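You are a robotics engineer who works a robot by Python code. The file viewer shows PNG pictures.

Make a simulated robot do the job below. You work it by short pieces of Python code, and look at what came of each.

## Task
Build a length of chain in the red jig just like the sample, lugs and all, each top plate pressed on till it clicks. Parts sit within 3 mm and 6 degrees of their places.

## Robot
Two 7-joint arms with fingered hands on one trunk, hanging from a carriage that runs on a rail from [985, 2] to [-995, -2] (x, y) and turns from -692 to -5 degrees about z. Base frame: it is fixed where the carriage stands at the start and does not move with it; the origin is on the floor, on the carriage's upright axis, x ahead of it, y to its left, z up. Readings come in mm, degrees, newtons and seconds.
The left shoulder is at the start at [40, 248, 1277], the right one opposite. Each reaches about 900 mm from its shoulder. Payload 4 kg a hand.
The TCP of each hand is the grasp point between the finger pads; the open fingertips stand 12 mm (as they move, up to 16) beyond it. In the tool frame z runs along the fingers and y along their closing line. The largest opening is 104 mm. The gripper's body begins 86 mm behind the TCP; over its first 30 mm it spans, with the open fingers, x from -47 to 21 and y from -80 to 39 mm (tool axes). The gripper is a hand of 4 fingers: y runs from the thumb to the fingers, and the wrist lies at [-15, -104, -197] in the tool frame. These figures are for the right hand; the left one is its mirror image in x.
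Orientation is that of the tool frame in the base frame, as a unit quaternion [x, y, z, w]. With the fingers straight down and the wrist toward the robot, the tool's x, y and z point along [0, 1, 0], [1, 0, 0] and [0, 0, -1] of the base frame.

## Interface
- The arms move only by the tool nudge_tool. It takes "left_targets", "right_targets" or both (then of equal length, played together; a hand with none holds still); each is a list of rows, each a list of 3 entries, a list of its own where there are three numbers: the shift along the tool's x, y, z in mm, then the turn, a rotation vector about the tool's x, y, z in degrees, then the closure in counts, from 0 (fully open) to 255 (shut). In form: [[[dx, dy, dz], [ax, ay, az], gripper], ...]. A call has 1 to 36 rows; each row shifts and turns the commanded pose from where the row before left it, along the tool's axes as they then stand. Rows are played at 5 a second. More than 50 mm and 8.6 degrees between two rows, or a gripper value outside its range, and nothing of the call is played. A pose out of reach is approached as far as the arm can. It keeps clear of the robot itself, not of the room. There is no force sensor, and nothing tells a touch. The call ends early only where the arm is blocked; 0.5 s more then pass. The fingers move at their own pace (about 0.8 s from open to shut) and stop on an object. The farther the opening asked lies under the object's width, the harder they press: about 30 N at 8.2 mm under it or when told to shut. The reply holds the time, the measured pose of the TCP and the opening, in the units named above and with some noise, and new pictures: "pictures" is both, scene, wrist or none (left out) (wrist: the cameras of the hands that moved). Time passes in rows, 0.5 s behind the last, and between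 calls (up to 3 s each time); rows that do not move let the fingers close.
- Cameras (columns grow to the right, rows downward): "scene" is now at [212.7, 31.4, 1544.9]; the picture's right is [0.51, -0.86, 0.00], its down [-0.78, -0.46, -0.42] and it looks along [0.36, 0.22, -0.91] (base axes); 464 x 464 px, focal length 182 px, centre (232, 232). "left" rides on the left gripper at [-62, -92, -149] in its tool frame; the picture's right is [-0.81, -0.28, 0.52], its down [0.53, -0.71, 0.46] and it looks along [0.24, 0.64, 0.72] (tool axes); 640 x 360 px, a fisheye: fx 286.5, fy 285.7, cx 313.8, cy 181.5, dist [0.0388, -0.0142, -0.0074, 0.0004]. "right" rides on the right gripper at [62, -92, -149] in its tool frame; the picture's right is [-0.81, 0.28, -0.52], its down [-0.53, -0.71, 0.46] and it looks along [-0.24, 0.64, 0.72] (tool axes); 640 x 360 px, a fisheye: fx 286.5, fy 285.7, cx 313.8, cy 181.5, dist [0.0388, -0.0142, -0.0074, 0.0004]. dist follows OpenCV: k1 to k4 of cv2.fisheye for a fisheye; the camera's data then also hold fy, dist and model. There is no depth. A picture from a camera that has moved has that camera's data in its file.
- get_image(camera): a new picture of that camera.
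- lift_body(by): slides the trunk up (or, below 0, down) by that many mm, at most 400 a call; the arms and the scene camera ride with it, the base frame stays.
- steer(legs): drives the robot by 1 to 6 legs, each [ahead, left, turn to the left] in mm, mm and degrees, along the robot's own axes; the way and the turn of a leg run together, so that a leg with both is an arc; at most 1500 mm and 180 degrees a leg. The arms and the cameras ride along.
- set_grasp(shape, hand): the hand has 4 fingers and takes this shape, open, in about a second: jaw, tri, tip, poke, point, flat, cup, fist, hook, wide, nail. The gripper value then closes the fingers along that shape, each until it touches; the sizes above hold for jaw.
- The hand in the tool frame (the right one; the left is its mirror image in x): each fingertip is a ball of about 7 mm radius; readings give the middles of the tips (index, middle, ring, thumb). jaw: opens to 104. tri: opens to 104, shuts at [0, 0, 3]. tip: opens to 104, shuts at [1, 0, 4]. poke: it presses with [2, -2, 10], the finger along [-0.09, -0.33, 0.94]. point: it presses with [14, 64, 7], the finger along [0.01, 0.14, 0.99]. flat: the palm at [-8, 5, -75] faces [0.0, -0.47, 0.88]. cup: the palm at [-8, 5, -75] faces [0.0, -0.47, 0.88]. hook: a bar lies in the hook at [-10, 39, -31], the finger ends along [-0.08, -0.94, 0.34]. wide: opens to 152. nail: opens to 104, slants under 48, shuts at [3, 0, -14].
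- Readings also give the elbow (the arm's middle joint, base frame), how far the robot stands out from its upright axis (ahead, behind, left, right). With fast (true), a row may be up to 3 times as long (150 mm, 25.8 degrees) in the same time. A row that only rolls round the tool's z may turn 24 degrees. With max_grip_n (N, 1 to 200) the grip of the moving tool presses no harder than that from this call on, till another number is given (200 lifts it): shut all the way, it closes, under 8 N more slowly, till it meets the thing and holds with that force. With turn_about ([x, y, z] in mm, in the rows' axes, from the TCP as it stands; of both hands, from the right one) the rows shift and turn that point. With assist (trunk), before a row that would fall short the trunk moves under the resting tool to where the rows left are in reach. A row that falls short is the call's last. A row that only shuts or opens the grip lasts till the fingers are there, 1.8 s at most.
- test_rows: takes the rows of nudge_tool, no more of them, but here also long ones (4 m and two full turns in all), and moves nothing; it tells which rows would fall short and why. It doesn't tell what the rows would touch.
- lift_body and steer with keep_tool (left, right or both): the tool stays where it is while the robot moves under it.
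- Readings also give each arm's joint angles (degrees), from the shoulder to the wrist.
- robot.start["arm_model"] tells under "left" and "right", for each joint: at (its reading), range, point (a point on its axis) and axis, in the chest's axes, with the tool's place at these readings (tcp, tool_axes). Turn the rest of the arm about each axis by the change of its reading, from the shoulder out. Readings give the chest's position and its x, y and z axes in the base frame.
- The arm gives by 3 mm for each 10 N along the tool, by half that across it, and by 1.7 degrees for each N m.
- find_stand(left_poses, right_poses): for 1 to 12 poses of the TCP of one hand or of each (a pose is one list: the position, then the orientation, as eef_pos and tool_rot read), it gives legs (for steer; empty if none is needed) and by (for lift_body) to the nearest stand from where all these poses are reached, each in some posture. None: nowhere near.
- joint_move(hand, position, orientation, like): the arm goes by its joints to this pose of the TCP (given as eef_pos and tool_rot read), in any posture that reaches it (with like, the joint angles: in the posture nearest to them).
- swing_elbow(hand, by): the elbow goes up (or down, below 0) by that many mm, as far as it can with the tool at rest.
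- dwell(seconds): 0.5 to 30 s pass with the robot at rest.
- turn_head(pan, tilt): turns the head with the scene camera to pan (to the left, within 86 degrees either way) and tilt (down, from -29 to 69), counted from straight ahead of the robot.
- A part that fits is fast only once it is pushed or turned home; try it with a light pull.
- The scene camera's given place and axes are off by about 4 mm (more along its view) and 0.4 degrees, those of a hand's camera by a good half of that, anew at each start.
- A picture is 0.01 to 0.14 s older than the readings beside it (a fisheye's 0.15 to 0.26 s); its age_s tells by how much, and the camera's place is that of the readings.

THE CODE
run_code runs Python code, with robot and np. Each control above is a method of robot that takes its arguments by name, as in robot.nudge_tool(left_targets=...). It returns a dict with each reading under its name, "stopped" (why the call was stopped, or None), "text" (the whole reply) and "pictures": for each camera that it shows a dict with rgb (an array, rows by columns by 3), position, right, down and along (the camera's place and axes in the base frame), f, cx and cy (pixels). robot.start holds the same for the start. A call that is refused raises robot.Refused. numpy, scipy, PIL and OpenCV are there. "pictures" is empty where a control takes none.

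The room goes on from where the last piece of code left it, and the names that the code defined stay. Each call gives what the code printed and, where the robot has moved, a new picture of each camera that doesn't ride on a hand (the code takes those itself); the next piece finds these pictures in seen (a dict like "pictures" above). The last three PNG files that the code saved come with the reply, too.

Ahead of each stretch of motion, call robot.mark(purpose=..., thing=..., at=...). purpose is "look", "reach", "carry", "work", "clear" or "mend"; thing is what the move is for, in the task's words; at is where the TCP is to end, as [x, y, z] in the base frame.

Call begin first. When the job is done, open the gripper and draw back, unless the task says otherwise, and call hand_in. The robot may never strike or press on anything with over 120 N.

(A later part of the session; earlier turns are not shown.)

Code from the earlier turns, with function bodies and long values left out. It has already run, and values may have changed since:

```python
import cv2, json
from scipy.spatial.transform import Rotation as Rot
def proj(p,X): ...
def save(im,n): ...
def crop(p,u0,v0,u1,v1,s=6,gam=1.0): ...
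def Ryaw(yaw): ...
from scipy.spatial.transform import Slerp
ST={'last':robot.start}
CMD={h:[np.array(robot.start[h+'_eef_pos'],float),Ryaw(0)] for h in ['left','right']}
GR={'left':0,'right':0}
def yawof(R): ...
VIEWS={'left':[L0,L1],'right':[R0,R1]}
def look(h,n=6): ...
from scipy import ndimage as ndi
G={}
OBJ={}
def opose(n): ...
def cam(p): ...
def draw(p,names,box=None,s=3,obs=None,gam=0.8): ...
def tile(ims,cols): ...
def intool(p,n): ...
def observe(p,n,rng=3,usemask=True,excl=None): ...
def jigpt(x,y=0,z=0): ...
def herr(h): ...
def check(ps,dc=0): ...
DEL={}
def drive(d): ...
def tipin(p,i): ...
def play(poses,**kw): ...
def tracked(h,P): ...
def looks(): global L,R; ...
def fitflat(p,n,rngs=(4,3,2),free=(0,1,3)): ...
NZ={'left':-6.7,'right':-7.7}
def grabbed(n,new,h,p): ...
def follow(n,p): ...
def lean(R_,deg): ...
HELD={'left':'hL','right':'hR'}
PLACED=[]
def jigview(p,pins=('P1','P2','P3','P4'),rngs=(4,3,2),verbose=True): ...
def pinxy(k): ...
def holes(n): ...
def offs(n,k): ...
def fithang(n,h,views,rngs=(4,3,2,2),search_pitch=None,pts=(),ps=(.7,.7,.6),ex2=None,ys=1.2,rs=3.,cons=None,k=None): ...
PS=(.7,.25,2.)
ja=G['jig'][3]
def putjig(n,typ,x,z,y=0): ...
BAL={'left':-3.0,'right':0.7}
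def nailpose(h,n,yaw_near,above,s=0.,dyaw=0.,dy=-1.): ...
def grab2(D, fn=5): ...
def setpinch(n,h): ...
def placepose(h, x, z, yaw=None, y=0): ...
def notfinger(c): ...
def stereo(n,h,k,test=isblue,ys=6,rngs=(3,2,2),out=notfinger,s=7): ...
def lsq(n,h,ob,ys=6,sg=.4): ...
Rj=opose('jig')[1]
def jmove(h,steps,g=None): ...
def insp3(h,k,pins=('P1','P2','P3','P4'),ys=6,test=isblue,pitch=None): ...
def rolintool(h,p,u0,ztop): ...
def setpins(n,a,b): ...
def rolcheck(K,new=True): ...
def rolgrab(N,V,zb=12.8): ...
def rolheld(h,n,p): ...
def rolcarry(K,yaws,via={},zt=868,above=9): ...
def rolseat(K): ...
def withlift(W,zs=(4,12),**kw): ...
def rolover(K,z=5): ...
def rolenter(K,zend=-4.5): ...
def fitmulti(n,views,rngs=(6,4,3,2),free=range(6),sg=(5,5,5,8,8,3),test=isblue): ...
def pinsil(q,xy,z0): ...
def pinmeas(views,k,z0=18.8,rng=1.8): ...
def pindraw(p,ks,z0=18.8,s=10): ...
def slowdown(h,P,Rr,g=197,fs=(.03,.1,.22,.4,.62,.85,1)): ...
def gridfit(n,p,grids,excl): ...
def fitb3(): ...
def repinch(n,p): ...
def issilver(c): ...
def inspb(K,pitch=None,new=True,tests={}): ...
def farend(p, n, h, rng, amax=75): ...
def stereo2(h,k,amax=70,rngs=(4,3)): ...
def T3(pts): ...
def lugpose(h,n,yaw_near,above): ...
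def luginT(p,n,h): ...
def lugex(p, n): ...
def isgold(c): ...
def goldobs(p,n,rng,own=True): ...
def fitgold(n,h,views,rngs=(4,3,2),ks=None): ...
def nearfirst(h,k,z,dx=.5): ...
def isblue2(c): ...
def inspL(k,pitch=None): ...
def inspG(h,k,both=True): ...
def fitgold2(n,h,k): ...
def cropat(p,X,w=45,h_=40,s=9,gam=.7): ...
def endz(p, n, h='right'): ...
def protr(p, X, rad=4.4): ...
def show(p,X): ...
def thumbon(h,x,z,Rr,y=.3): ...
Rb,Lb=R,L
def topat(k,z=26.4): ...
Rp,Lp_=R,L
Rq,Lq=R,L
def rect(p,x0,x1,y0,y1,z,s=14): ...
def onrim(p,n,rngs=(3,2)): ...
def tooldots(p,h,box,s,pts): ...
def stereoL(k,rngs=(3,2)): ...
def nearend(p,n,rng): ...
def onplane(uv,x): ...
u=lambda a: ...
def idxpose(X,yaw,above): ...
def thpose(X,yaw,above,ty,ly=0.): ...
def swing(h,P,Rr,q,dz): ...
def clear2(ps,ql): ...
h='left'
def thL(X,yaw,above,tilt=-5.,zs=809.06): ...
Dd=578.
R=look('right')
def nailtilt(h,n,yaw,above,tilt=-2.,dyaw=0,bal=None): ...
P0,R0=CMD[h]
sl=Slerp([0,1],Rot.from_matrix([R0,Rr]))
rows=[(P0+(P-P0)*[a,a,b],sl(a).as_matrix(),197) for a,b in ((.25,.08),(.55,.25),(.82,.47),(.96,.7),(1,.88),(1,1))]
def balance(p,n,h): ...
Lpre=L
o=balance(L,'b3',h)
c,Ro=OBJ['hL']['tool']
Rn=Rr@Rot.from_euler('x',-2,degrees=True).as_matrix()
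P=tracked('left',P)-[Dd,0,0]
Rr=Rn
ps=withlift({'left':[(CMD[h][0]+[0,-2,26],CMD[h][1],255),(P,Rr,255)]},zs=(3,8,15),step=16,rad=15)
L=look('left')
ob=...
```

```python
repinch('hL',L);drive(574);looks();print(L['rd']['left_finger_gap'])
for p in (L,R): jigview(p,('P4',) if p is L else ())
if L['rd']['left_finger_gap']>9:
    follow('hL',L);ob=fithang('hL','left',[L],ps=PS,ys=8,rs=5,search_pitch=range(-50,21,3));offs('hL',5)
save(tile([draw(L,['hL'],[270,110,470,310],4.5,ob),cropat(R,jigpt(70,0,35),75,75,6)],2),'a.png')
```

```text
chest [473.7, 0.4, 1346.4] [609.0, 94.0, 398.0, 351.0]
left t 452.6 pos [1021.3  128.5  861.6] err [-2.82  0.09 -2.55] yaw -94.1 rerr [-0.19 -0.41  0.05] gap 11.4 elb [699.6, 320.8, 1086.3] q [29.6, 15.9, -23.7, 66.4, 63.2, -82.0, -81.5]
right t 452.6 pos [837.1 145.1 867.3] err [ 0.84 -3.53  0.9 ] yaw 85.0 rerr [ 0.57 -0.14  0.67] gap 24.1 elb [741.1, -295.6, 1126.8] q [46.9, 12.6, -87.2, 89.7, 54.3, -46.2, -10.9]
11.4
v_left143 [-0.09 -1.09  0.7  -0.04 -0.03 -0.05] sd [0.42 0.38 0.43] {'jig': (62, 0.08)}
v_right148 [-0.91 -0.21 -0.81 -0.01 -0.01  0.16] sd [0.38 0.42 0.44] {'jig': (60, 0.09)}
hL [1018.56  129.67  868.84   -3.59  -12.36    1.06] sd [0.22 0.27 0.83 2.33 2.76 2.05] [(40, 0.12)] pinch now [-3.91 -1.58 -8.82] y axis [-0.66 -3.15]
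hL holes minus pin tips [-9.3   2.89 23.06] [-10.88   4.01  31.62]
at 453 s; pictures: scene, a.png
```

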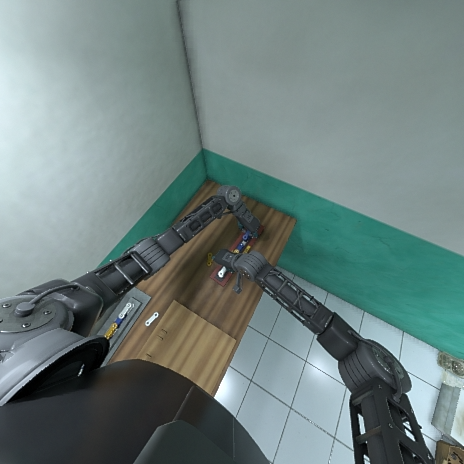

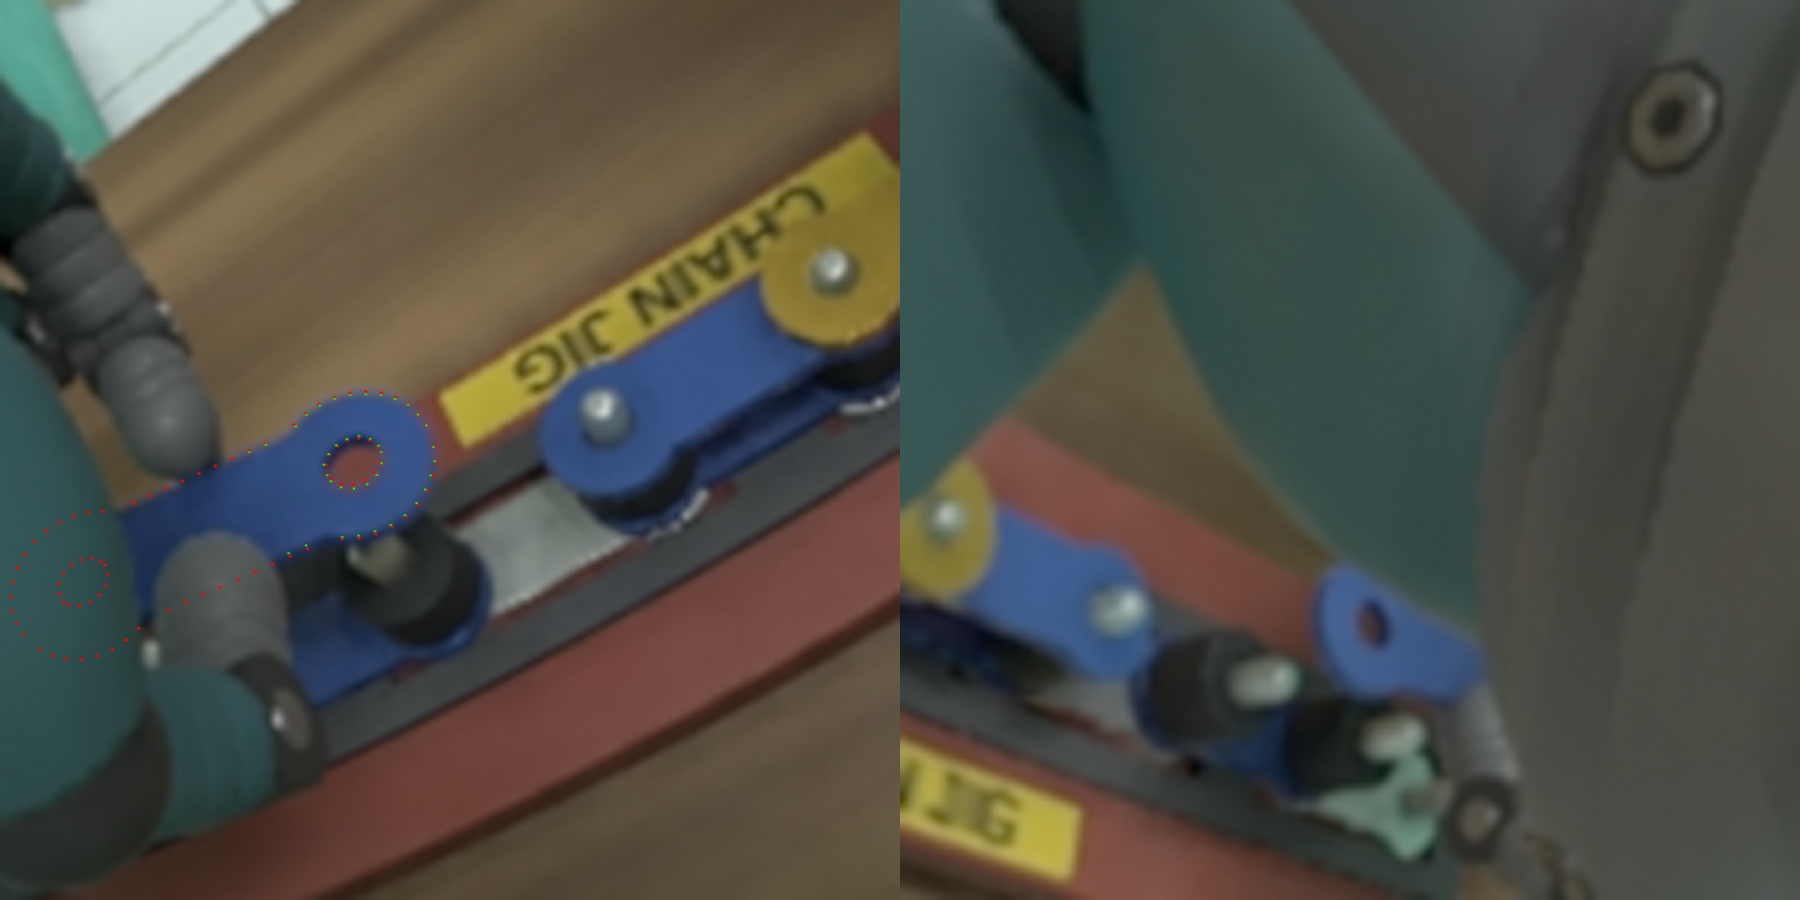

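```python
repinch('hL',L)
a=pinmeas([R,VIEWS['left'][115]],5,z0=20.3);b=pinmeas([R,VIEWS['left'][115]],6,z0=20.3);c4=pinmeas([R,L,VIEWS['left'][115]],4,z0=22.5);c7=pinmeas([VIEWS['right'][115],VIEWS['left'][115]],7,z0=6)
ims=[]
for p in (R,VIEWS['left'][115]):
    c=proj(cam(p),jigpt(75,0,25)).round().astype(int);box=[c[0]-55,c[1]-45,c[0]+55,c[1]+45];im=crop(p,*box,8,.7).copy()
    for k in (4,5,6,7):
        u=proj(cam(p),pinxy(k));cv2.circle(im,(int((u[0]-box[0]+.5)*8),int((u[1]-box[1]+.5)*8)),3,(255,0,255),-1)
    ims.append(im)
save(tile(ims,2),'a.png')
```

```text
pin 5 model [60.1  0.2] seen [[60.3, 0.4], [59.5, 0.0], [59.7, 0.2]] [0.67, 0.57]
pin 6 model [100.7   0.2] seen [[101.3, 0.6], [100.5, -0.4], [100.5, 0.2]] [0.66, 0.51]
pin 4 model [20.1  0.3] seen [[21.7, 0.5], [19.9, -0.5], [19.3, -0.5], [19.7, -0.3]] [0.49, 0.43, 0.44]
pin 7 model [140.7  -0.4] seen [[142.5, 0.0], [138.9, 1.2], [140.5, -0.6]] [0.53, 0.14]
at 453 s; pictures: a.png
```

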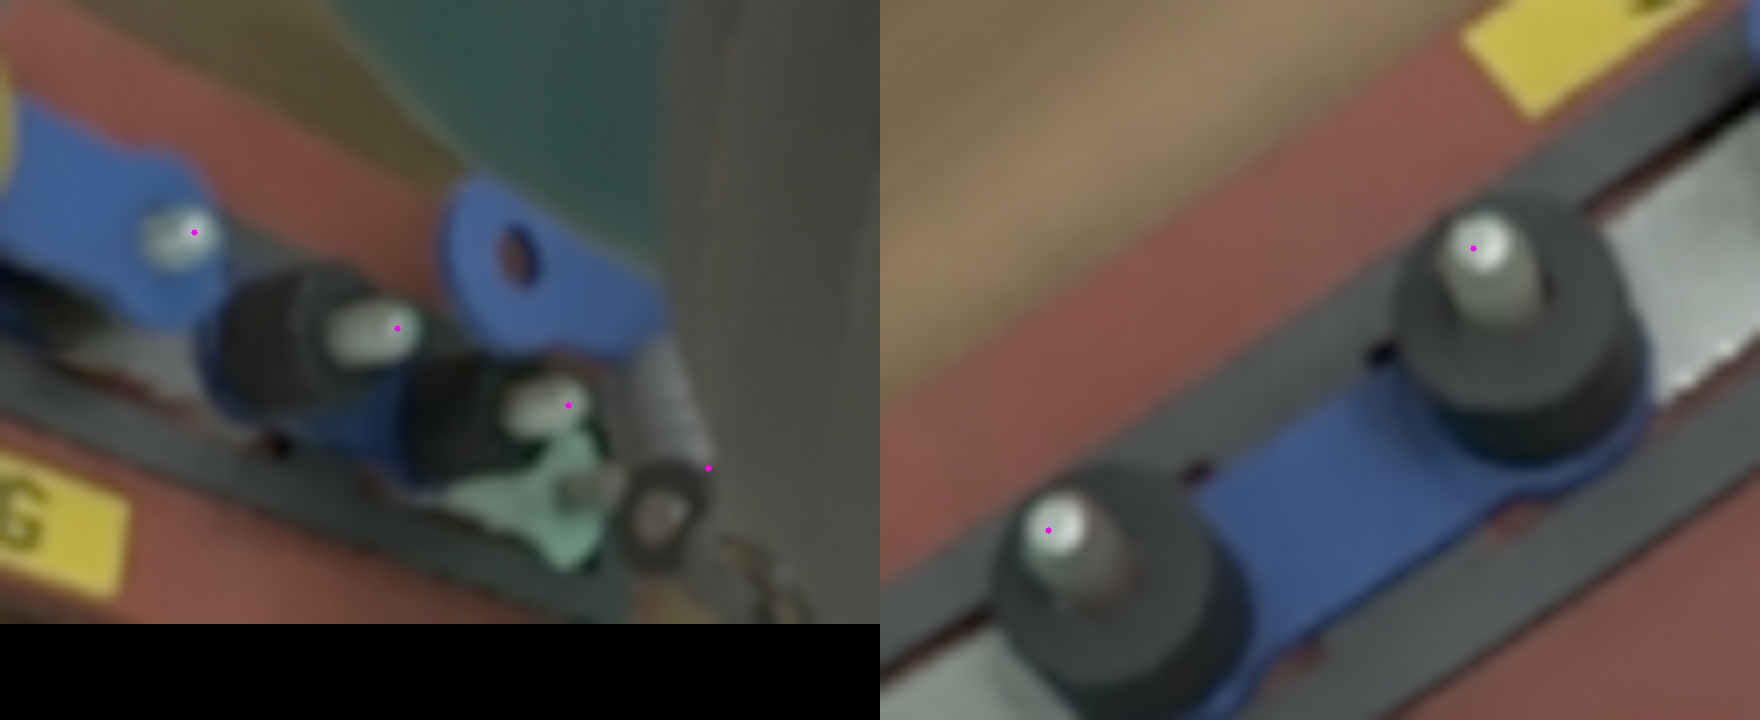

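```python
setpins('P3',(19.8,-.1),(59.8,.2));setpins('P4',(100.5,.1),(140.5,-.5))
def stereoB(k,pitch=None):
    follow('hL',L);o=fithang('hL','left',[L],k=k,ps=PS,ys=6,rs=4,search_pitch=pitch);offs('hL',k)
    C_,Ro=opose('hL');sg=-np.sign(Ro[:,0]@Rj[:,0])
    for rng in (3,2):
        o2=nearend(R,'hL',rng);ob=o+([o2] if o2 else []);lsq('hL','left',ob,6)
    offs('hL',k);ims=[]
    for p in(L,R):
        c=proj(cam(p),holes('hL')[0]).round().astype(int);c=np.clip(c,[50,45],[590,315]);ims.append(draw(p,['hL'],[c[0]-50,c[1]-45,c[0]+50,c[1]+45],9,ob,.7))
        for kk in (k,k+1):
            u=proj(cam(p),pinxy(kk));cv2.circle(ims[-1],(int((u[0]-c[0]+50.5)*9),int((u[1]-c[1]+45.5)*9)),3,(255,0,255),-1)
    save(tile(ims,2),'a.png');print('gap',L['rd']['left_finger_gap']);return ob
ob=stereoB(5)
def nearlean(h,k,z,dx=.5,ln=0.):
    n=HELD[h];h0,h1=holes(n);A_,B_=pinxy(k),pinxy(k+1)
    da=np.degrees(np.arctan2(*(B_-A_)[1::-1])-np.arctan2(*(h1-h0)[1::-1]));Q=lean(np.eye(3),ln)@Rot.from_euler('z',da,degrees=True).as_matrix();P0,R0=CMD[h]
    print('after',Rj.T@(Q@(h1-h0)))
    return A_+Rj@[dx,0,z]+Q@(P0+herr(h)-h0)-herr(h),Q@R0
P,Rr=nearlean('left',5,3.,.6,5.);print(P-CMD['left'][0])
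```

```text
hL [1018.53  129.66  868.98   -3.78  -12.61    0.89] sd [0.21 0.27 0.81 2.24 2.72 1.95] [(40, 0.12)] pinch now [-3.95 -1.56 -8.96] y axis [-0.44 -2.99]
hL holes minus pin tips [-9.04  2.93 23.12] [-10.72   3.98  31.85]
hL [1018.49  129.63  869.11   -4.55  -12.11    1.4 ] sd [0.13 0.26 0.53 1.25 1.44 1.06] pinch now [-3.98 -1.52 -9.09] y axis [ 0.23 -3.48] []
hL [1018.49  129.63  869.11   -4.55  -12.11    1.4 ] sd [0.13 0.26 0.53 1.25 1.44 1.06] pinch now [-3.98 -1.52 -9.09] y axis [ 0.23 -3.48] []
hL holes minus pin tips [-9.12  3.17 23.42] [-10.72   3.69  31.81]
gap 11.4
after [39.69 -0.1   4.95]
[  8.94  -4.3  -22.46]
at 453 s; pictures: a.png
```

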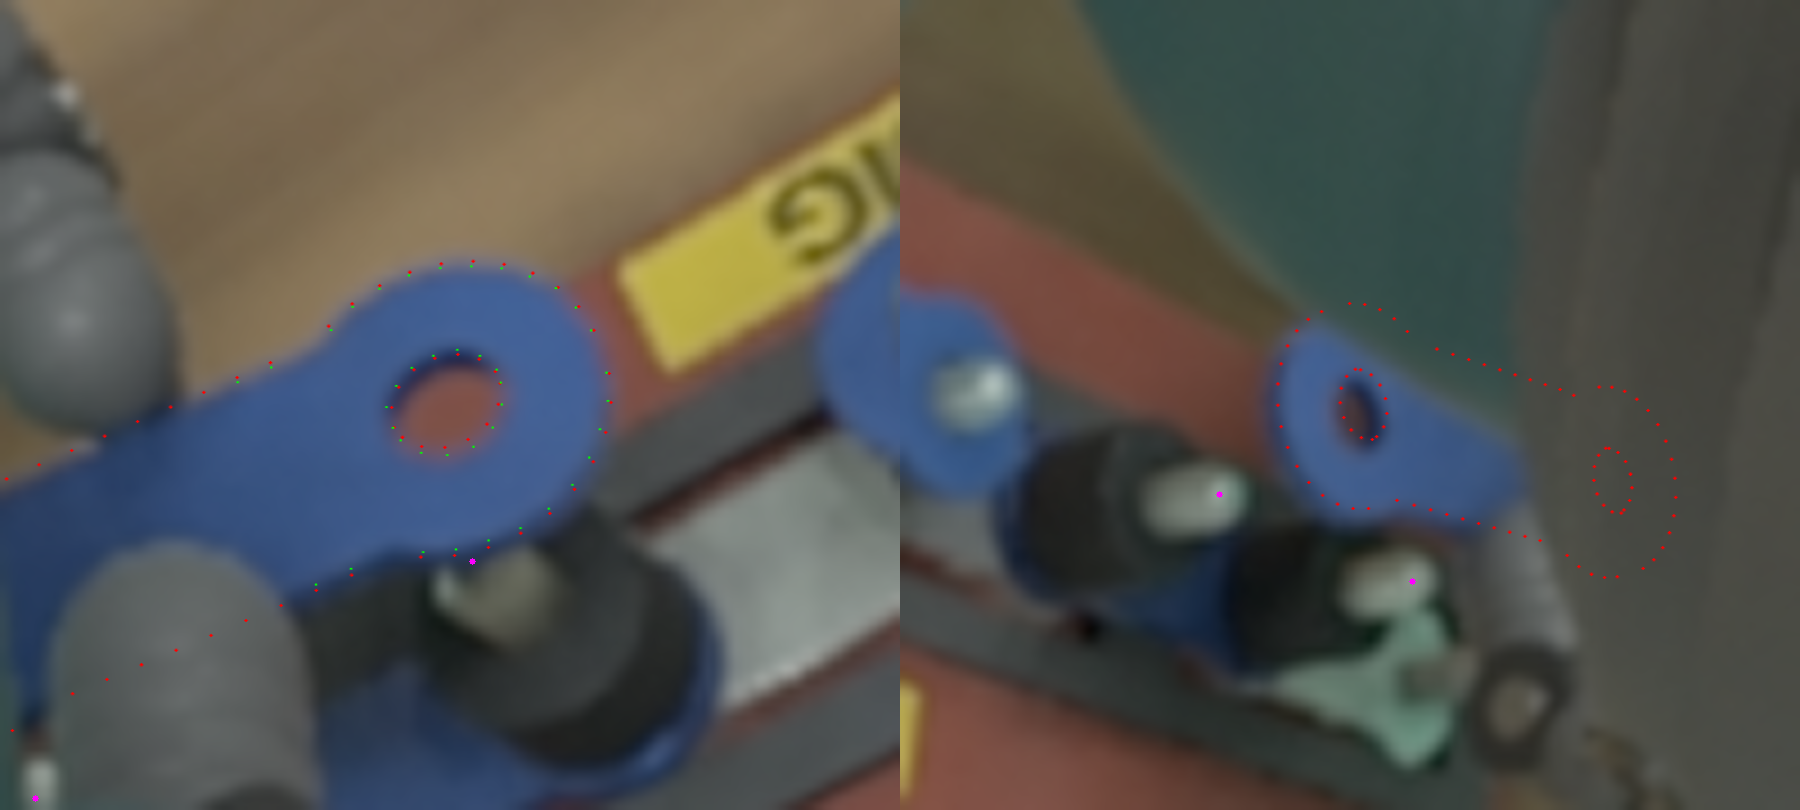

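```python
def nearend(p,n,rng):
    C_,Ro=opose(n);sg=-np.sign(Ro[:,0]@Rj[:,0]);q=cam(p);im=p['rgb']
    teal=ndi.binary_dilation((im[...,1]>im[...,0]*1.25)&(im.max(2)<90)&(im[...,2]<im[...,1]*1.12),iterations=3)
    return observe(p,n,rng,False,lambda X,uv,T:(X[:,0]*sg<4)|teal[np.clip(uv[:,1].round().astype(int),0,359),np.clip(uv[:,0].round().astype(int),0,639)])
ob=stereoB(5);P,Rr=nearlean('left',5,3.3,.6,5.)
P0,R0=CMD['left'];sl=Slerp([0,1],Rot.from_matrix([R0,Rr]))
robot.mark(purpose='carry',thing='blue plate',at=(P+herr('left')-[0,0,9]).round(0).tolist())
play({'left':[(P0+(P-P0)*[a,a,b],sl(a).as_matrix(),255) for a,b in ((.25,.12),(.6,.35),(.88,.6),(1,.83),(1,1))]},max_grip_n=5);looks()
for p in (L,R): jigview(p,())
ob=stereoB(5)
```

```text
hL [1018.52  129.66  868.98   -3.78  -12.63    0.9 ] sd [0.21 0.27 0.81 2.24 2.72 1.95] [(40, 0.13)] pinch now [-3.95 -1.56 -8.96] y axis [-0.43 -2.99]
hL holes minus pin tips [-9.04  2.93 23.12] [-10.72   3.98  31.86]
hL [1018.8   129.02  867.56   -4.51   -9.75    0.14] sd [0.08 0.23 0.32 0.72 0.85 0.86] pinch now [-3.58 -1.02 -7.52] y axis [ 0.46 -2.25] [array([ 0.8,  0.8,  0.7,  1.2, -0.5, -0.7, -0.7, -0.7, -0.7, -0.5, -0.6, -0.7, -0.2,  0.4,  0.1,  0.2,  0.2,  0.5,  0.6,  0.4,  0.2, -0.2, -0.2, -0.3, -0.2,
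       -0.1, -0.3, -0.2,  0.3, -0. , -0.2])]
hL [1018.78  128.97  867.54   -4.74   -9.66    0.13] sd [0.08 0.23 0.32 0.73 0.83 0.84] pinch now [-3.59 -0.96 -7.49] y axis [ 0.69 -2.24] [array([ 0.8,  1.4, -0.4, -0.6, -0.7, -0.6, -0.6, -0.5, -0.5, -0.7, -0.3,  0.5, -0. , -0. ,  0.2,  0.3,  0.4,  0.5,  0.6,  0.5,  0.2, -0.2, -0.2, -0.3, -0.2,
       -0.2, -0.4, -0.3,  0.3,  0.1, -0.2])]
hL holes minus pin tips [-8.93  2.59 22.69] [-10.2    2.99  29.4 ]
gap 11.4
after [39.87 -0.1   3.25]
left t 454.4 pos [1030.3  124.6  841.4] err [-2.71 -0.16 -1.33] yaw -94.3 rerr [-0.21 -0.59  0.31] gap 11.4 elb [728.9, 297.4, 1101.0] q [35.4, 12.4, -25.0, 53.0, 63.6, -82.7, -84.8]
v_left144 [-0.71 -0.81  0.34 -0.02 -0.03 -0.03] sd [0.4  0.33 0.27] {'jig': (75, 0.09)}
v_right149 [-0.83 -0.2  -0.82 -0.01 -0.    0.14] sd [0.38 0.42 0.44] {'jig': (60, 0.07)}
hL [1027.09  125.97  848.53   -3.96   -8.08    1.05] sd [0.17 0.27 0.82 2.26 2.79 1.97] [(40, 0.1)] pinch now [-3.95 -1.56 -8.91] y axis [-0.69 -3.11]
hL holes minus pin tips [-0.46  0.09  4.22] [-1.57  1.02  9.84]
hL [1027.3   124.66  846.11   -6.06   -2.96    0.82] sd [0.08 0.21 0.28 0.68 0.79 0.81] pinch now [-3.36 -0.36 -6.48] y axis [ 1.52 -3.06] [array([ 1.8,  0.9,  0.8,  0.8,  0.7, -0.8, -0.7, -0.8, -0.6, -0.6, -0.4, -0.3, -0.5, -0.1, -0.1, -0.2, -0.3, -0.3, -0.4, -0.4, -0.2, -0.2, -0.1,  0. ,  0.1,
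        0.3,  0.4,  0.1,  0. ,  0.7,  0.6, -0. , -0.1,  0.2,  0. , -0.1,  0.5,  0.3, -0.1,  0.1,  0. , -0.1])]
hL [1027.31  124.83  846.3    -5.63   -3.41    0.91] sd [0.08 0.23 0.28 0.73 0.8  0.79] pinch now [-3.38 -0.52 -6.66] y axis [ 1.07 -3.12] [array([ 0.9,  0.9,  0.8,  0.8,  0.7, -0.8, -0.7, -0.8, -0.6, -0.6, -0.3, -0.3, -0.5, -0.1, -0.1, -0.2, -0.3, -0.3, -0.4, -0.3, -0. , -0.2, -0.1,  0. ,  0.2,
        0.3,  0.4,  0. ,  0.2,  0.8,  0.5, -0. , -0.1,  0.2, -0.1, -0.2,  0.3,  0.1, -0. , -0.2])]
hL holes minus pin tips [-0.31 -0.45  3.61] [-1.09 -0.68  5.99]
gap 11.4
at 455 s; pictures: scene, a.png
```

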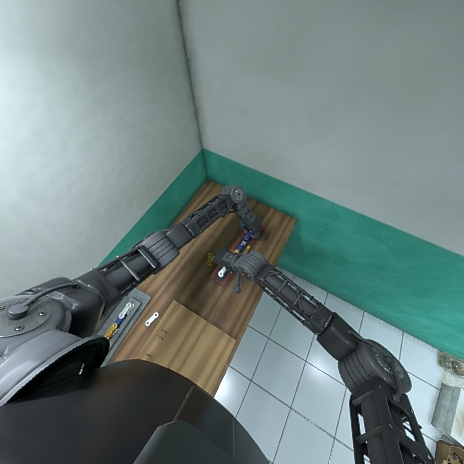

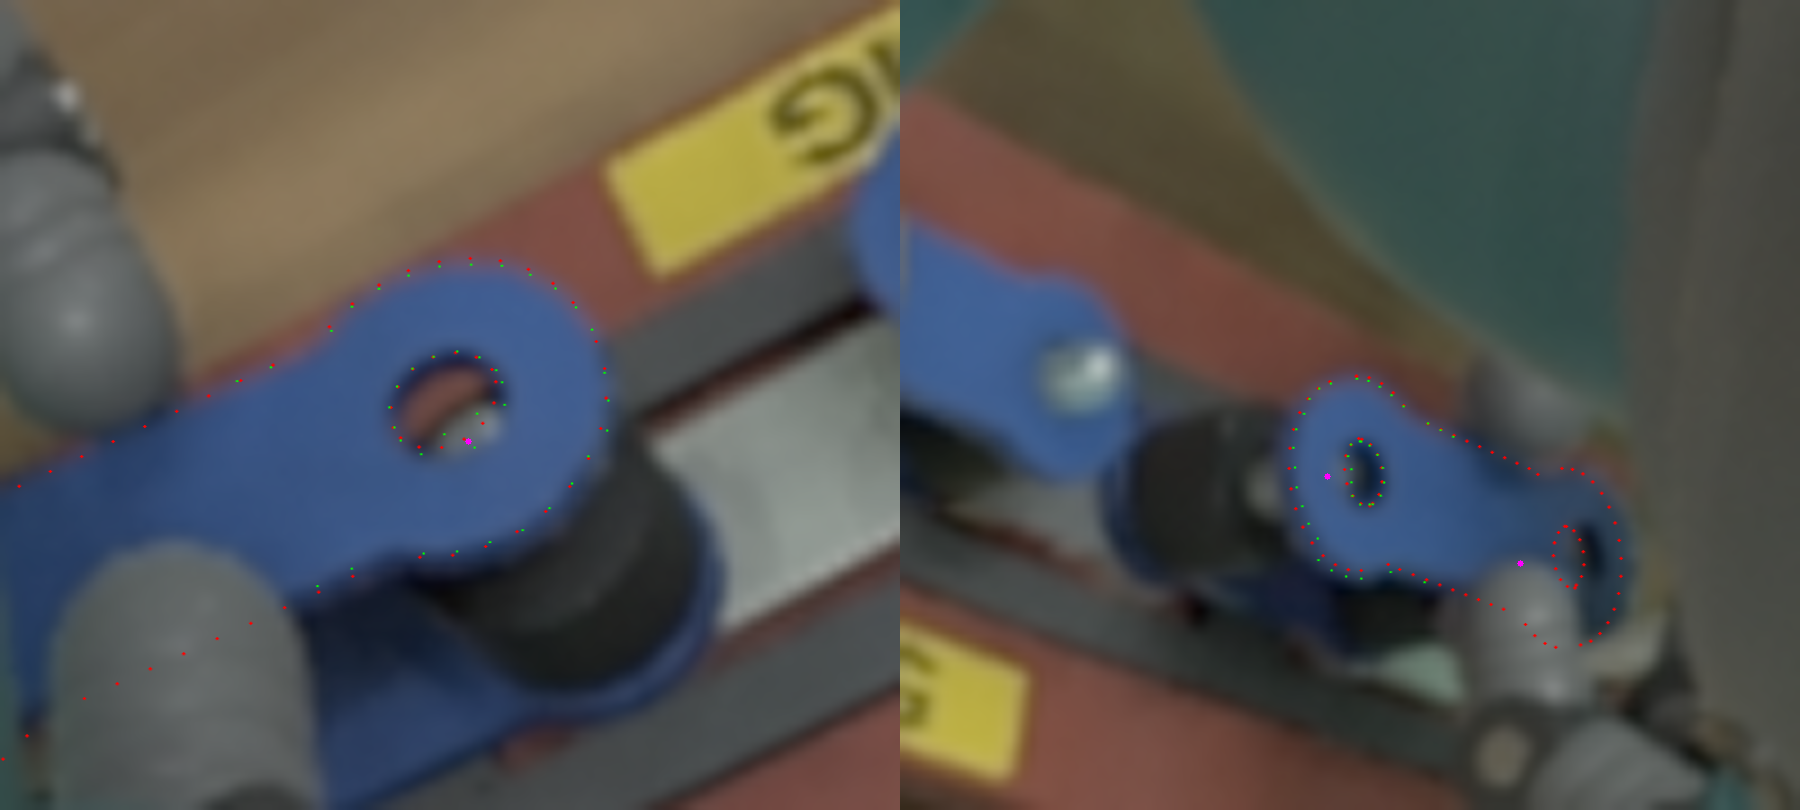

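```python
play({'left':jmove('left',[(.8,0,-2.2),(.9,0,-4.6),(.9,0,-6.8)])},max_grip_n=5);looks()
for p in (L,R): jigview(p,())
follow('hL',L);o=fithang('hL','left',[L],k=5,ps=PS,ys=6,rs=4);offs('hL',5);ims=[];print(L['rd']['left_finger_gap'],herr('left'))
def show2(k,n='hL',ob=None):
    ims=[]
    for p in(L,R):
        c=proj(cam(p),(pinxy(k)*.7+pinxy(k+1)*.3)).round().astype(int);c=np.clip(c,[50,45],[590,315]);ims.append(draw(p,[n],[c[0]-50,c[1]-45,c[0]+50,c[1]+45],9,ob,.7))
        for kk in (k,k+1):
            u=proj(cam(p),pinxy(kk));cv2.circle(ims[-1],(int((u[0]-c[0]+50.5)*9),int((u[1]-c[1]+45.5)*9)),3,(255,0,255),-1)
    save(tile(ims,2),'a.png')
show2(5,ob=o)
```

```text
left t 455.9 pos [1031.3  125.1  834.8] err [-2.61  0.42 -1.13] yaw -94.3 rerr [-0.21 -0.71  0.31] gap 11.3 elb [730.6, 297.8, 1103.9] q [36.0, 11.8, -25.1, 50.7, 63.5, -81.9, -86.1]
v_left145 [-0.08 -1.15  0.22 -0.03 -0.04  0.01] sd [0.39 0.33 0.28] {'jig': (74, 0.07)}
v_right150 [-0.89 -0.19 -0.93 -0.02 -0.01  0.14] sd [0.39 0.42 0.45] {'jig': (60, 0.09)}
hL [1028.47  125.99  841.54   -5.41    2.68   -3.7 ] sd [0.31 0.27 0.66 2.23 2.87 1.96] [(41, 0.28)] pinch now [-3.95 -1.61 -8.63] y axis [1.08 1.38]
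hL holes minus pin tips [0.73 0.74 0.97] [-0.02  0.67 -0.89]
11.3 [-2.02 -0.83 -2.05]
at 456 s; pictures: scene, a.png
```

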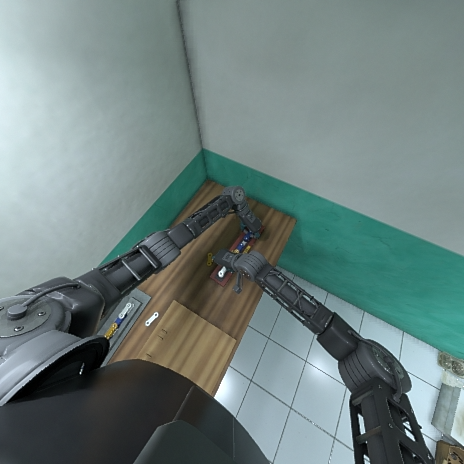

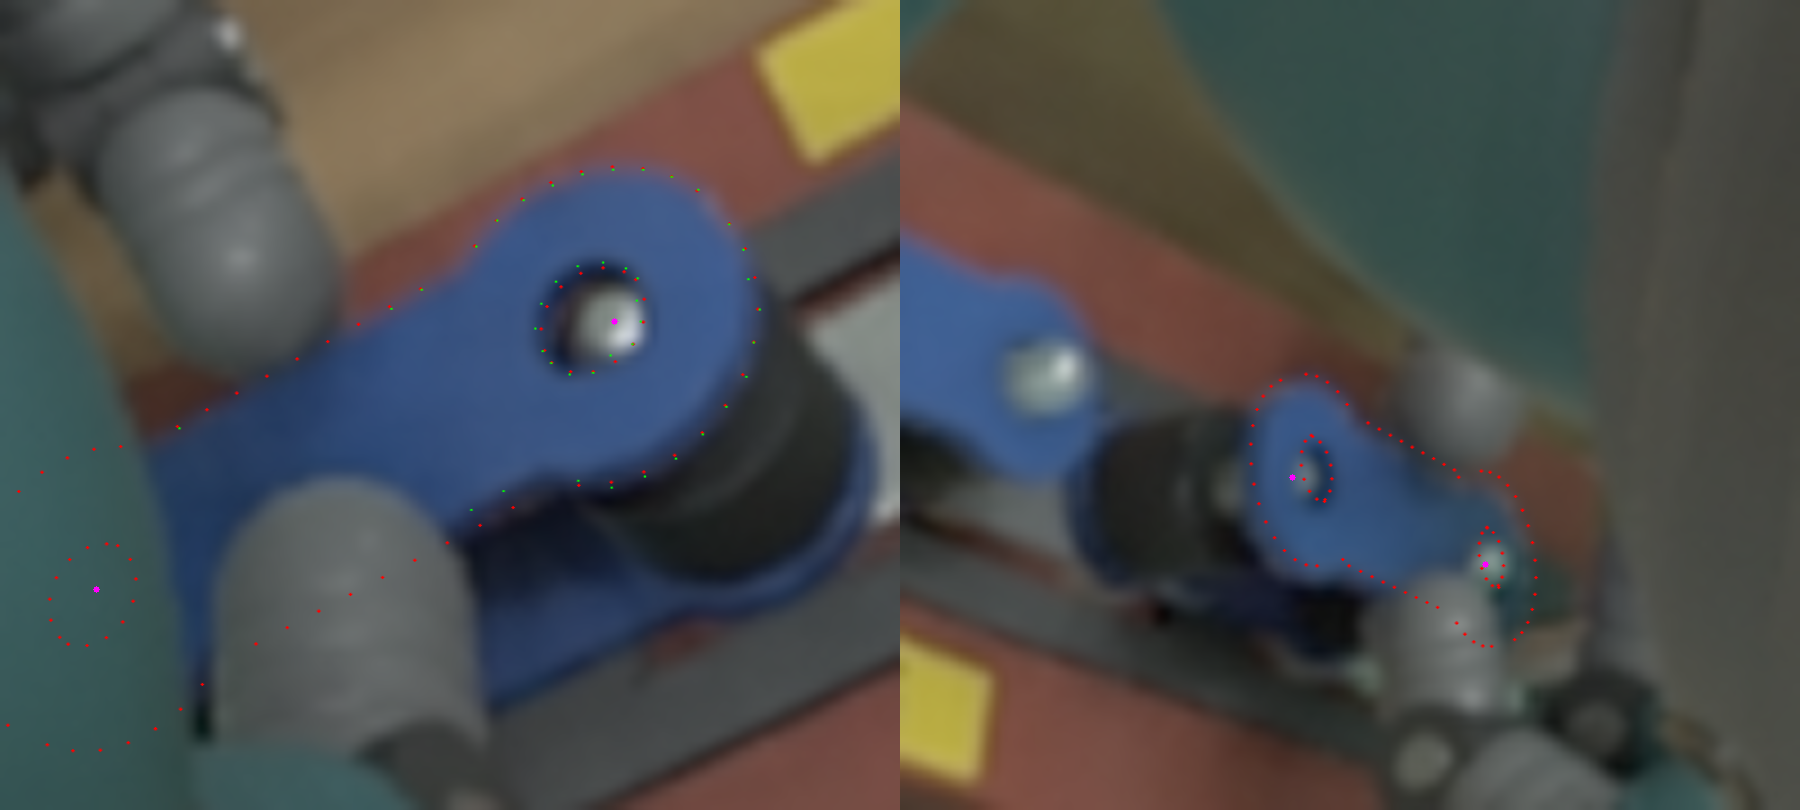

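```python
play({'left':jmove('left',[(-.6,-.5,-1.2),(-.7,-.5,-3.2),(-.7,-.5,-5.2)])},max_grip_n=5);looks()
for p in (L,R): jigview(p,())
follow('hL',L);o=fithang('hL','left',[L],k=5,ps=PS,ys=6,rs=4,search_pitch=range(-12,25,3));offs('hL',5);print(L['rd']['left_finger_gap'],herr('left'));show2(5,ob=o)
```

```text
left t 457.4 pos [1031.5  123.5  829.3] err [-1.66 -0.75 -1.43] yaw -94.3 rerr [-0.21 -0.71  0.31] gap 10.0 elb [731.4, 294.1, 1104.2] q [36.2, 11.5, -25.1, 49.6, 63.4, -81.3, -86.9]
v_left146 [-0.81 -1.71 -0.8  -0.02  0.02  0.03] sd [0.38 0.32 0.28] {'jig': (71, 0.08)}
v_right151 [-0.91 -0.22 -0.79 -0.01 -0.    0.13] sd [0.39 0.42 0.45] {'jig': (60, 0.1)}
hL [1028.36  125.32  835.43   -4.21   -3.76   -4.18] sd [0.28 0.27 0.66 3.11 4.06 2.89] [(28, 0.24)] pinch now [-3.9  -1.63 -7.35] y axis [0.34 1.97]
hL holes minus pin tips [ 0.7  -0.36 -7.37] [-0.1   0.41 -4.75]
9.9 [-1.47 -1.01 -1.65]
at 458 s; pictures: scene, a.png
```

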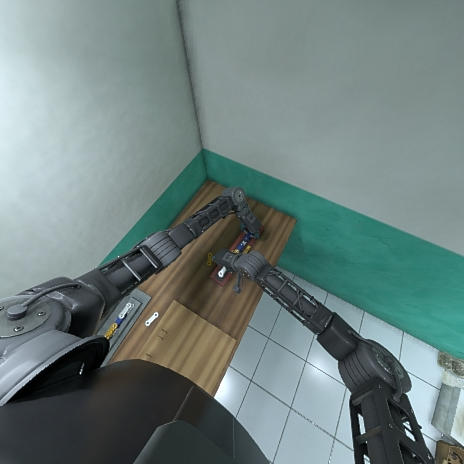

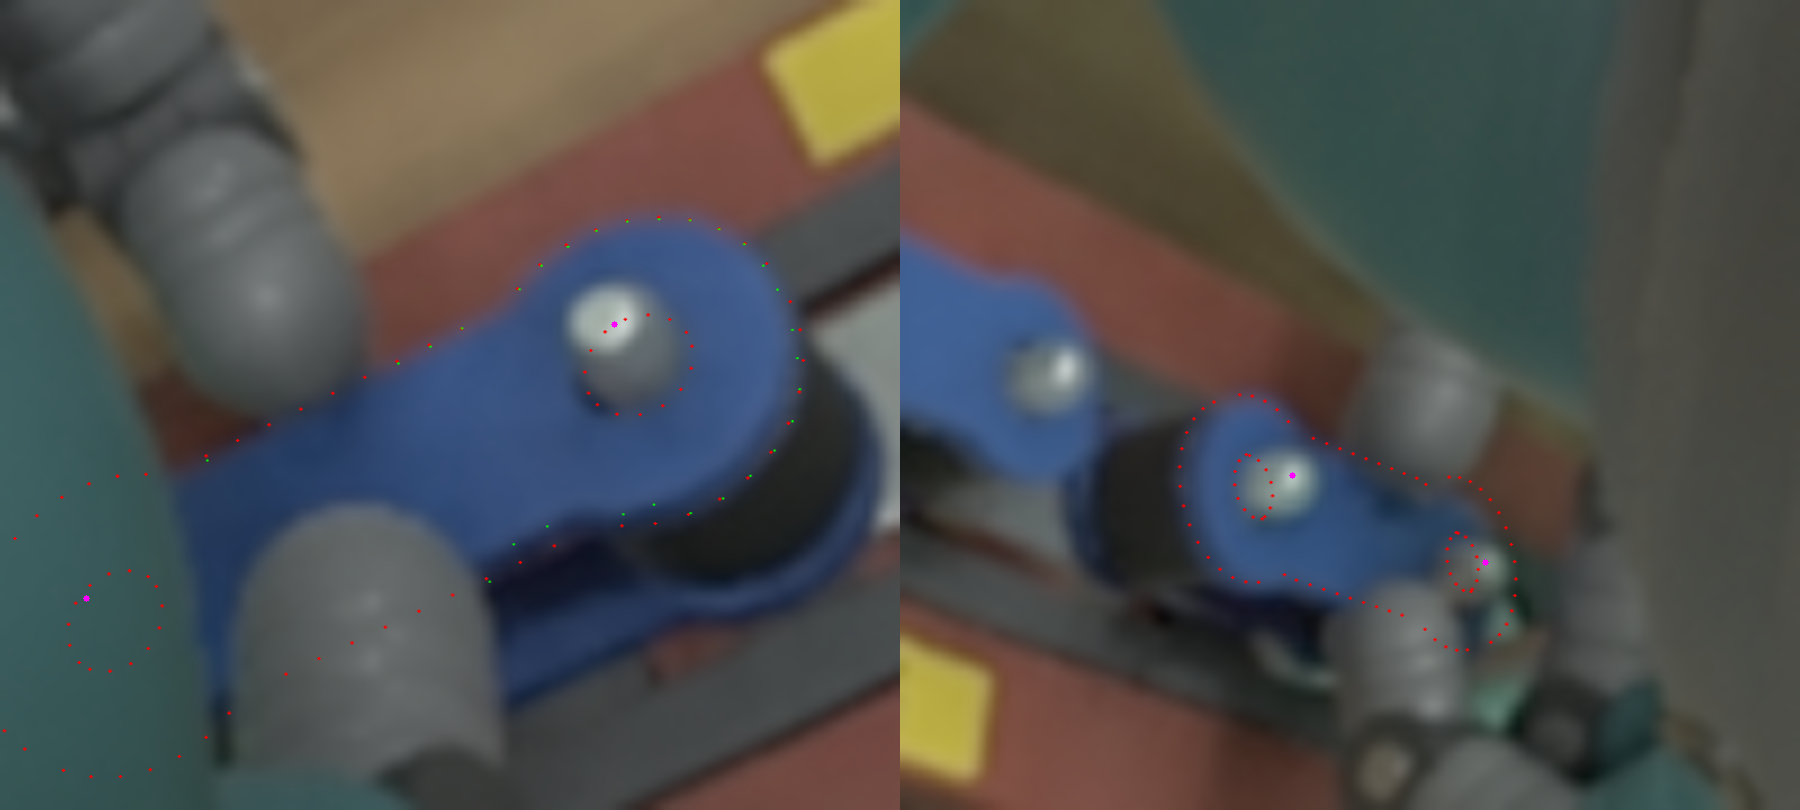

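```python
P0,R0=CMD['left'];Ru=Ryaw(-95)
robot.mark(purpose='clear',thing='blue plate',at=(P0+herr('left')+[0,0,32]).round(0).tolist())
play({'left':[(P0,R0,200),(P0,R0,195),(P0+[0,0,8],R0,195),(P0+[-2,0,21],Slerp([0,1],Rot.from_matrix([R0,Ru]))(.5).as_matrix(),195),(P0+[-6,0,32],Ru,197)]},max_grip_n=5)
HELD['left']=None;putjig('U3','blue',80.1,20.2,.1);PLACED.append('U3')
ST['last']=robot.set_grasp(shape='tri',hand='right');GR['right']=0
h='right';Rr=Ryaw(ja+90);P=thumbon(h,-119.5,27.6+7,Rr,y=-1.)
robot.mark(purpose='reach',thing='top plate',at=(P+herr(h)).round(0).tolist())
P0=CMD[h][0];print(P-P0)
play({h:[(P0+(P-P0)*[a,a,b],Rr,215) for a,b in ((.2,0),(.5,.1),(.8,.3),(1,.65),(1,1))]},max_grip_n=30);looks()
for p in (L,R): jigview(p,(),verbose=True)
print('thumb',tipin(R,3),R['rd']['right_fingertips'],herr('right'))
X=jigpt(-120,0,27)
save(tile([cropat(R,X,70,50,6),cropat(L,X,70,50,6),cropat(R,jigpt(80,0,20),70,50,6),cropat(L,jigpt(70,0,20),70,50,6)],2),'a.png')
```

```text
left t 460.0 pos [1026.3  124.3  861.6] err [-0.86  0.05 -1.13] yaw -94.9 rerr [ 0.09 -0.58  0.07] gap 24.0 elb [704.4, 314.7, 1092.5] q [30.8, 15.4, -25.2, 65.7, 61.4, -82.0, -80.9]
[-7.5  15.8  -9.41]
right t 462.5 pos [829.7 160.1 858.2] err [ 0.94 -4.33  1.2 ] yaw 85.4 rerr [ 0.45 -0.25  0.58] gap 21.1 elb [741.2, -280.6, 1120.0] q [45.9, 9.9, -87.8, 87.0, 53.1, -45.6, -10.8]
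v_left147 [ 0.06 -2.23  0.87 -0.06  0.01  0.02] sd [0.42 0.39 0.51] {'jig': (55, 0.08)}
v_right152 [-1.15 -0.26  0.28 -0.    0.02  0.01] sd [0.35 0.39 0.46] {'jig': (65, 0.11)}
thumb [-119.73    0.58   42.03] [[8.7, 15.7, 4.1], [-9.1, 15.1, 3.6], [-25.1, -6.9, -55.0], [-0.2, -14.9, 3.4]] [ 0.39 -4.8   2.34]
at 463 s; pictures: scene, a.png
```

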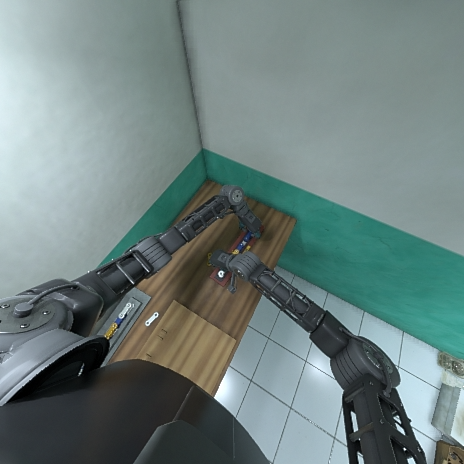

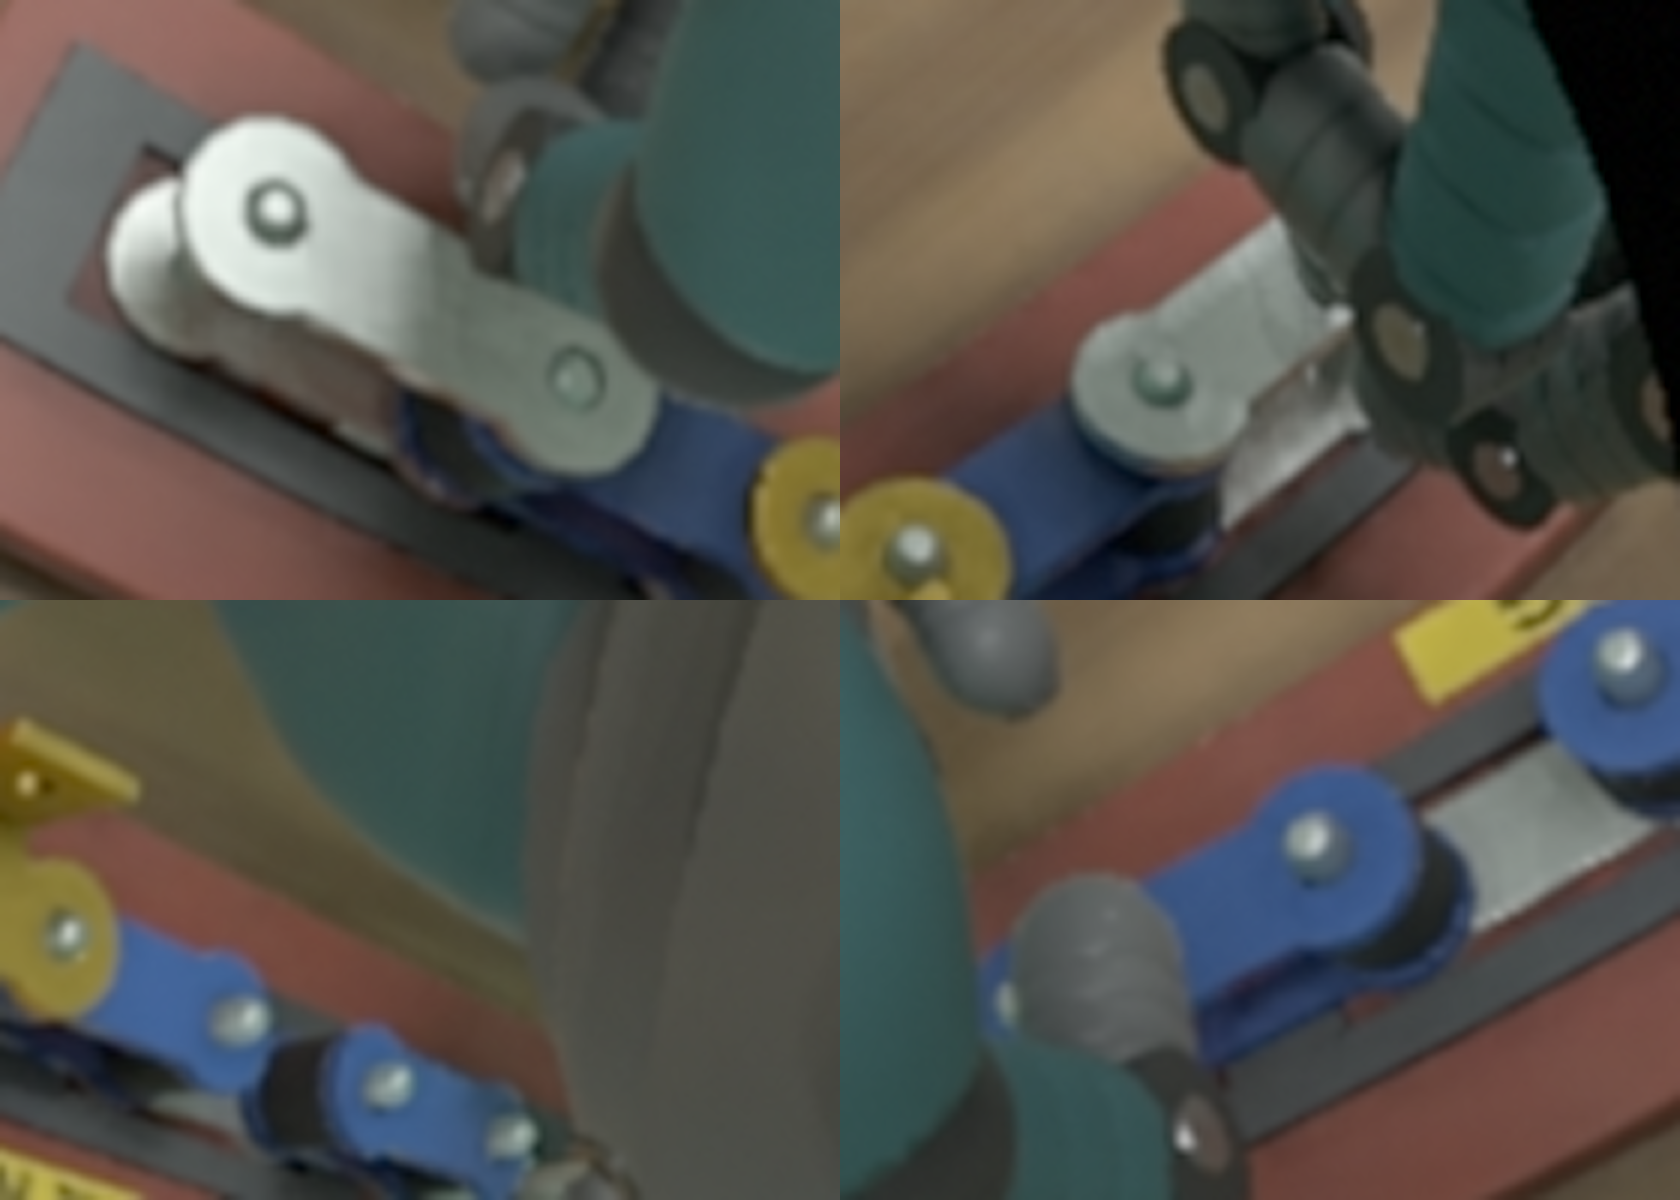

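```python
Ra=R;looks()
for p in (L,R): jigview(p,(),verbose=False)
print('thumb',tipin(R,3),R['rd']['right_fingertips'],R['rd']['right_finger_gap'],herr('right'))
save(tile([crop(p,220,130,400,310,5,.7) for p in (Rb,Ra,R)],3),'a.png');save(cropat(L,X,70,60,7),'b.png')
```

```text
thumb [-119.47   -0.34   41.68] [[8.7, 15.7, 4.1], [-9.1, 15.1, 3.6], [-25.1, -6.9, -55.0], [-0.4, -15.8, 3.8]] 14.8 [ 0.44 -4.84  2.39]
at 463 s; pictures: scene, b.png
```

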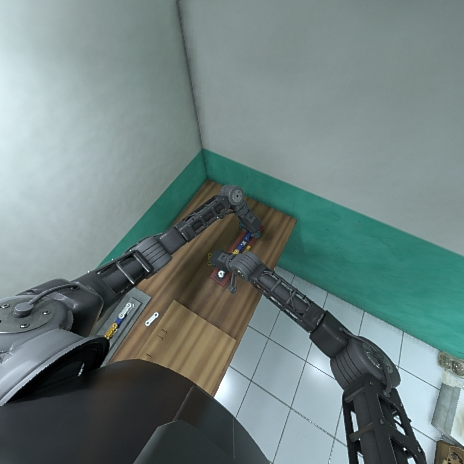

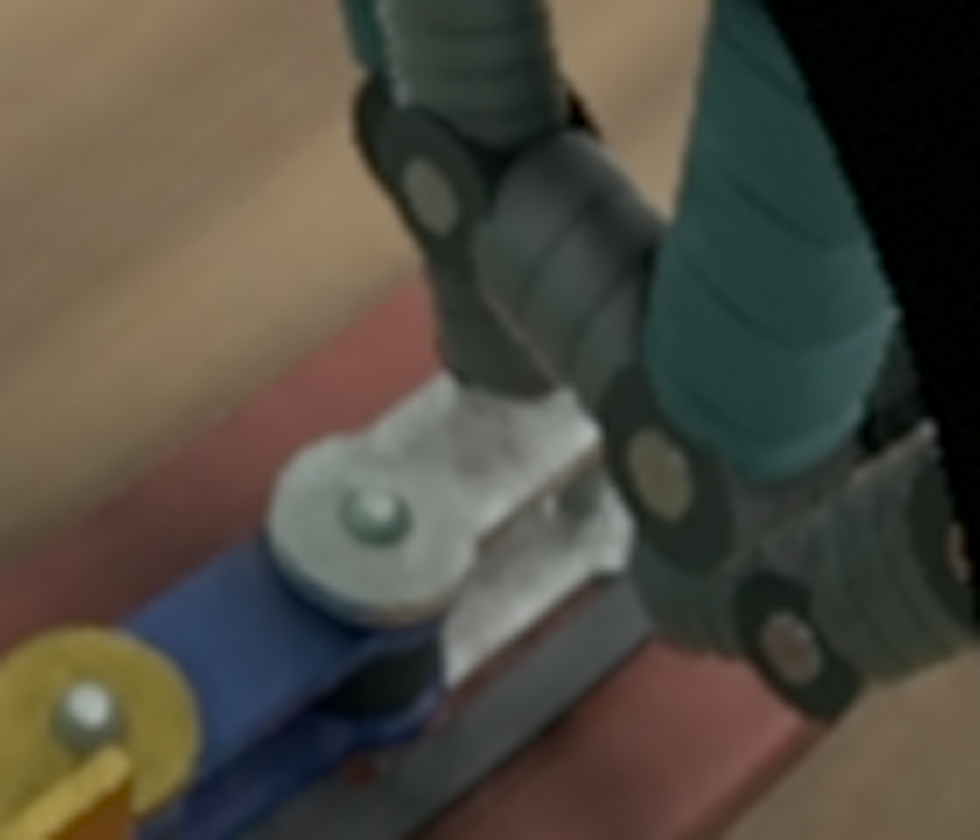

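```python
Rb2,Lb2=R,L
ps=jmove('right',[(0,-.3,-4),(0,-.6,-8.5),(0,-1,-13),(0,-1.4,-17.5),(0,-1.6,-21.5),(0,-1.6,-21.5)])
robot.mark(purpose='work',thing='top plate',at=(ps[-1][0]+herr('right')+[0,0,16]).round(0).tolist())
play({'right':ps},max_grip_n=40);looks()
for p in (L,R): jigview(p,(),verbose=False)
print('thumb',tipin(R,3),R['rd']['right_fingertips'],herr('right'))
c=proj(cam(Lb2),jigpt(-90,0,26)).round().astype(int)
save(tile([crop(p,c[0]-45,c[1]-35,c[0]+45,c[1]+35,10,.7) for p in (Lb2,L)],2),'a.png')
save(tile([rect(p,-155,-125,-15,15,26.4,15) for p in (Rb2,R,Rp,Rq)],4),'b.png')
```

```text
right t 465.0 pos [833.1 160.7 851.6] err [ 4.48 -2.14 16.1 ] yaw 85.5 rerr [ 0.11 -0.01  0.7 ] gap 18.5 elb [738.3, -277.1, 1121.4] q [45.6, 9.2, -88.0, 85.4, 53.4, -45.2, -11.6]
thumb [-118.97   -1.48   34.99] [[8.7, 15.7, 4.1], [-9.1, 15.1, 3.6], [-25.1, -6.9, -55.0], [0.7, -17.4, 3.9]] [ 2.21 -2.89 17.19]
at 466 s; pictures: scene, a.png, b.png
```

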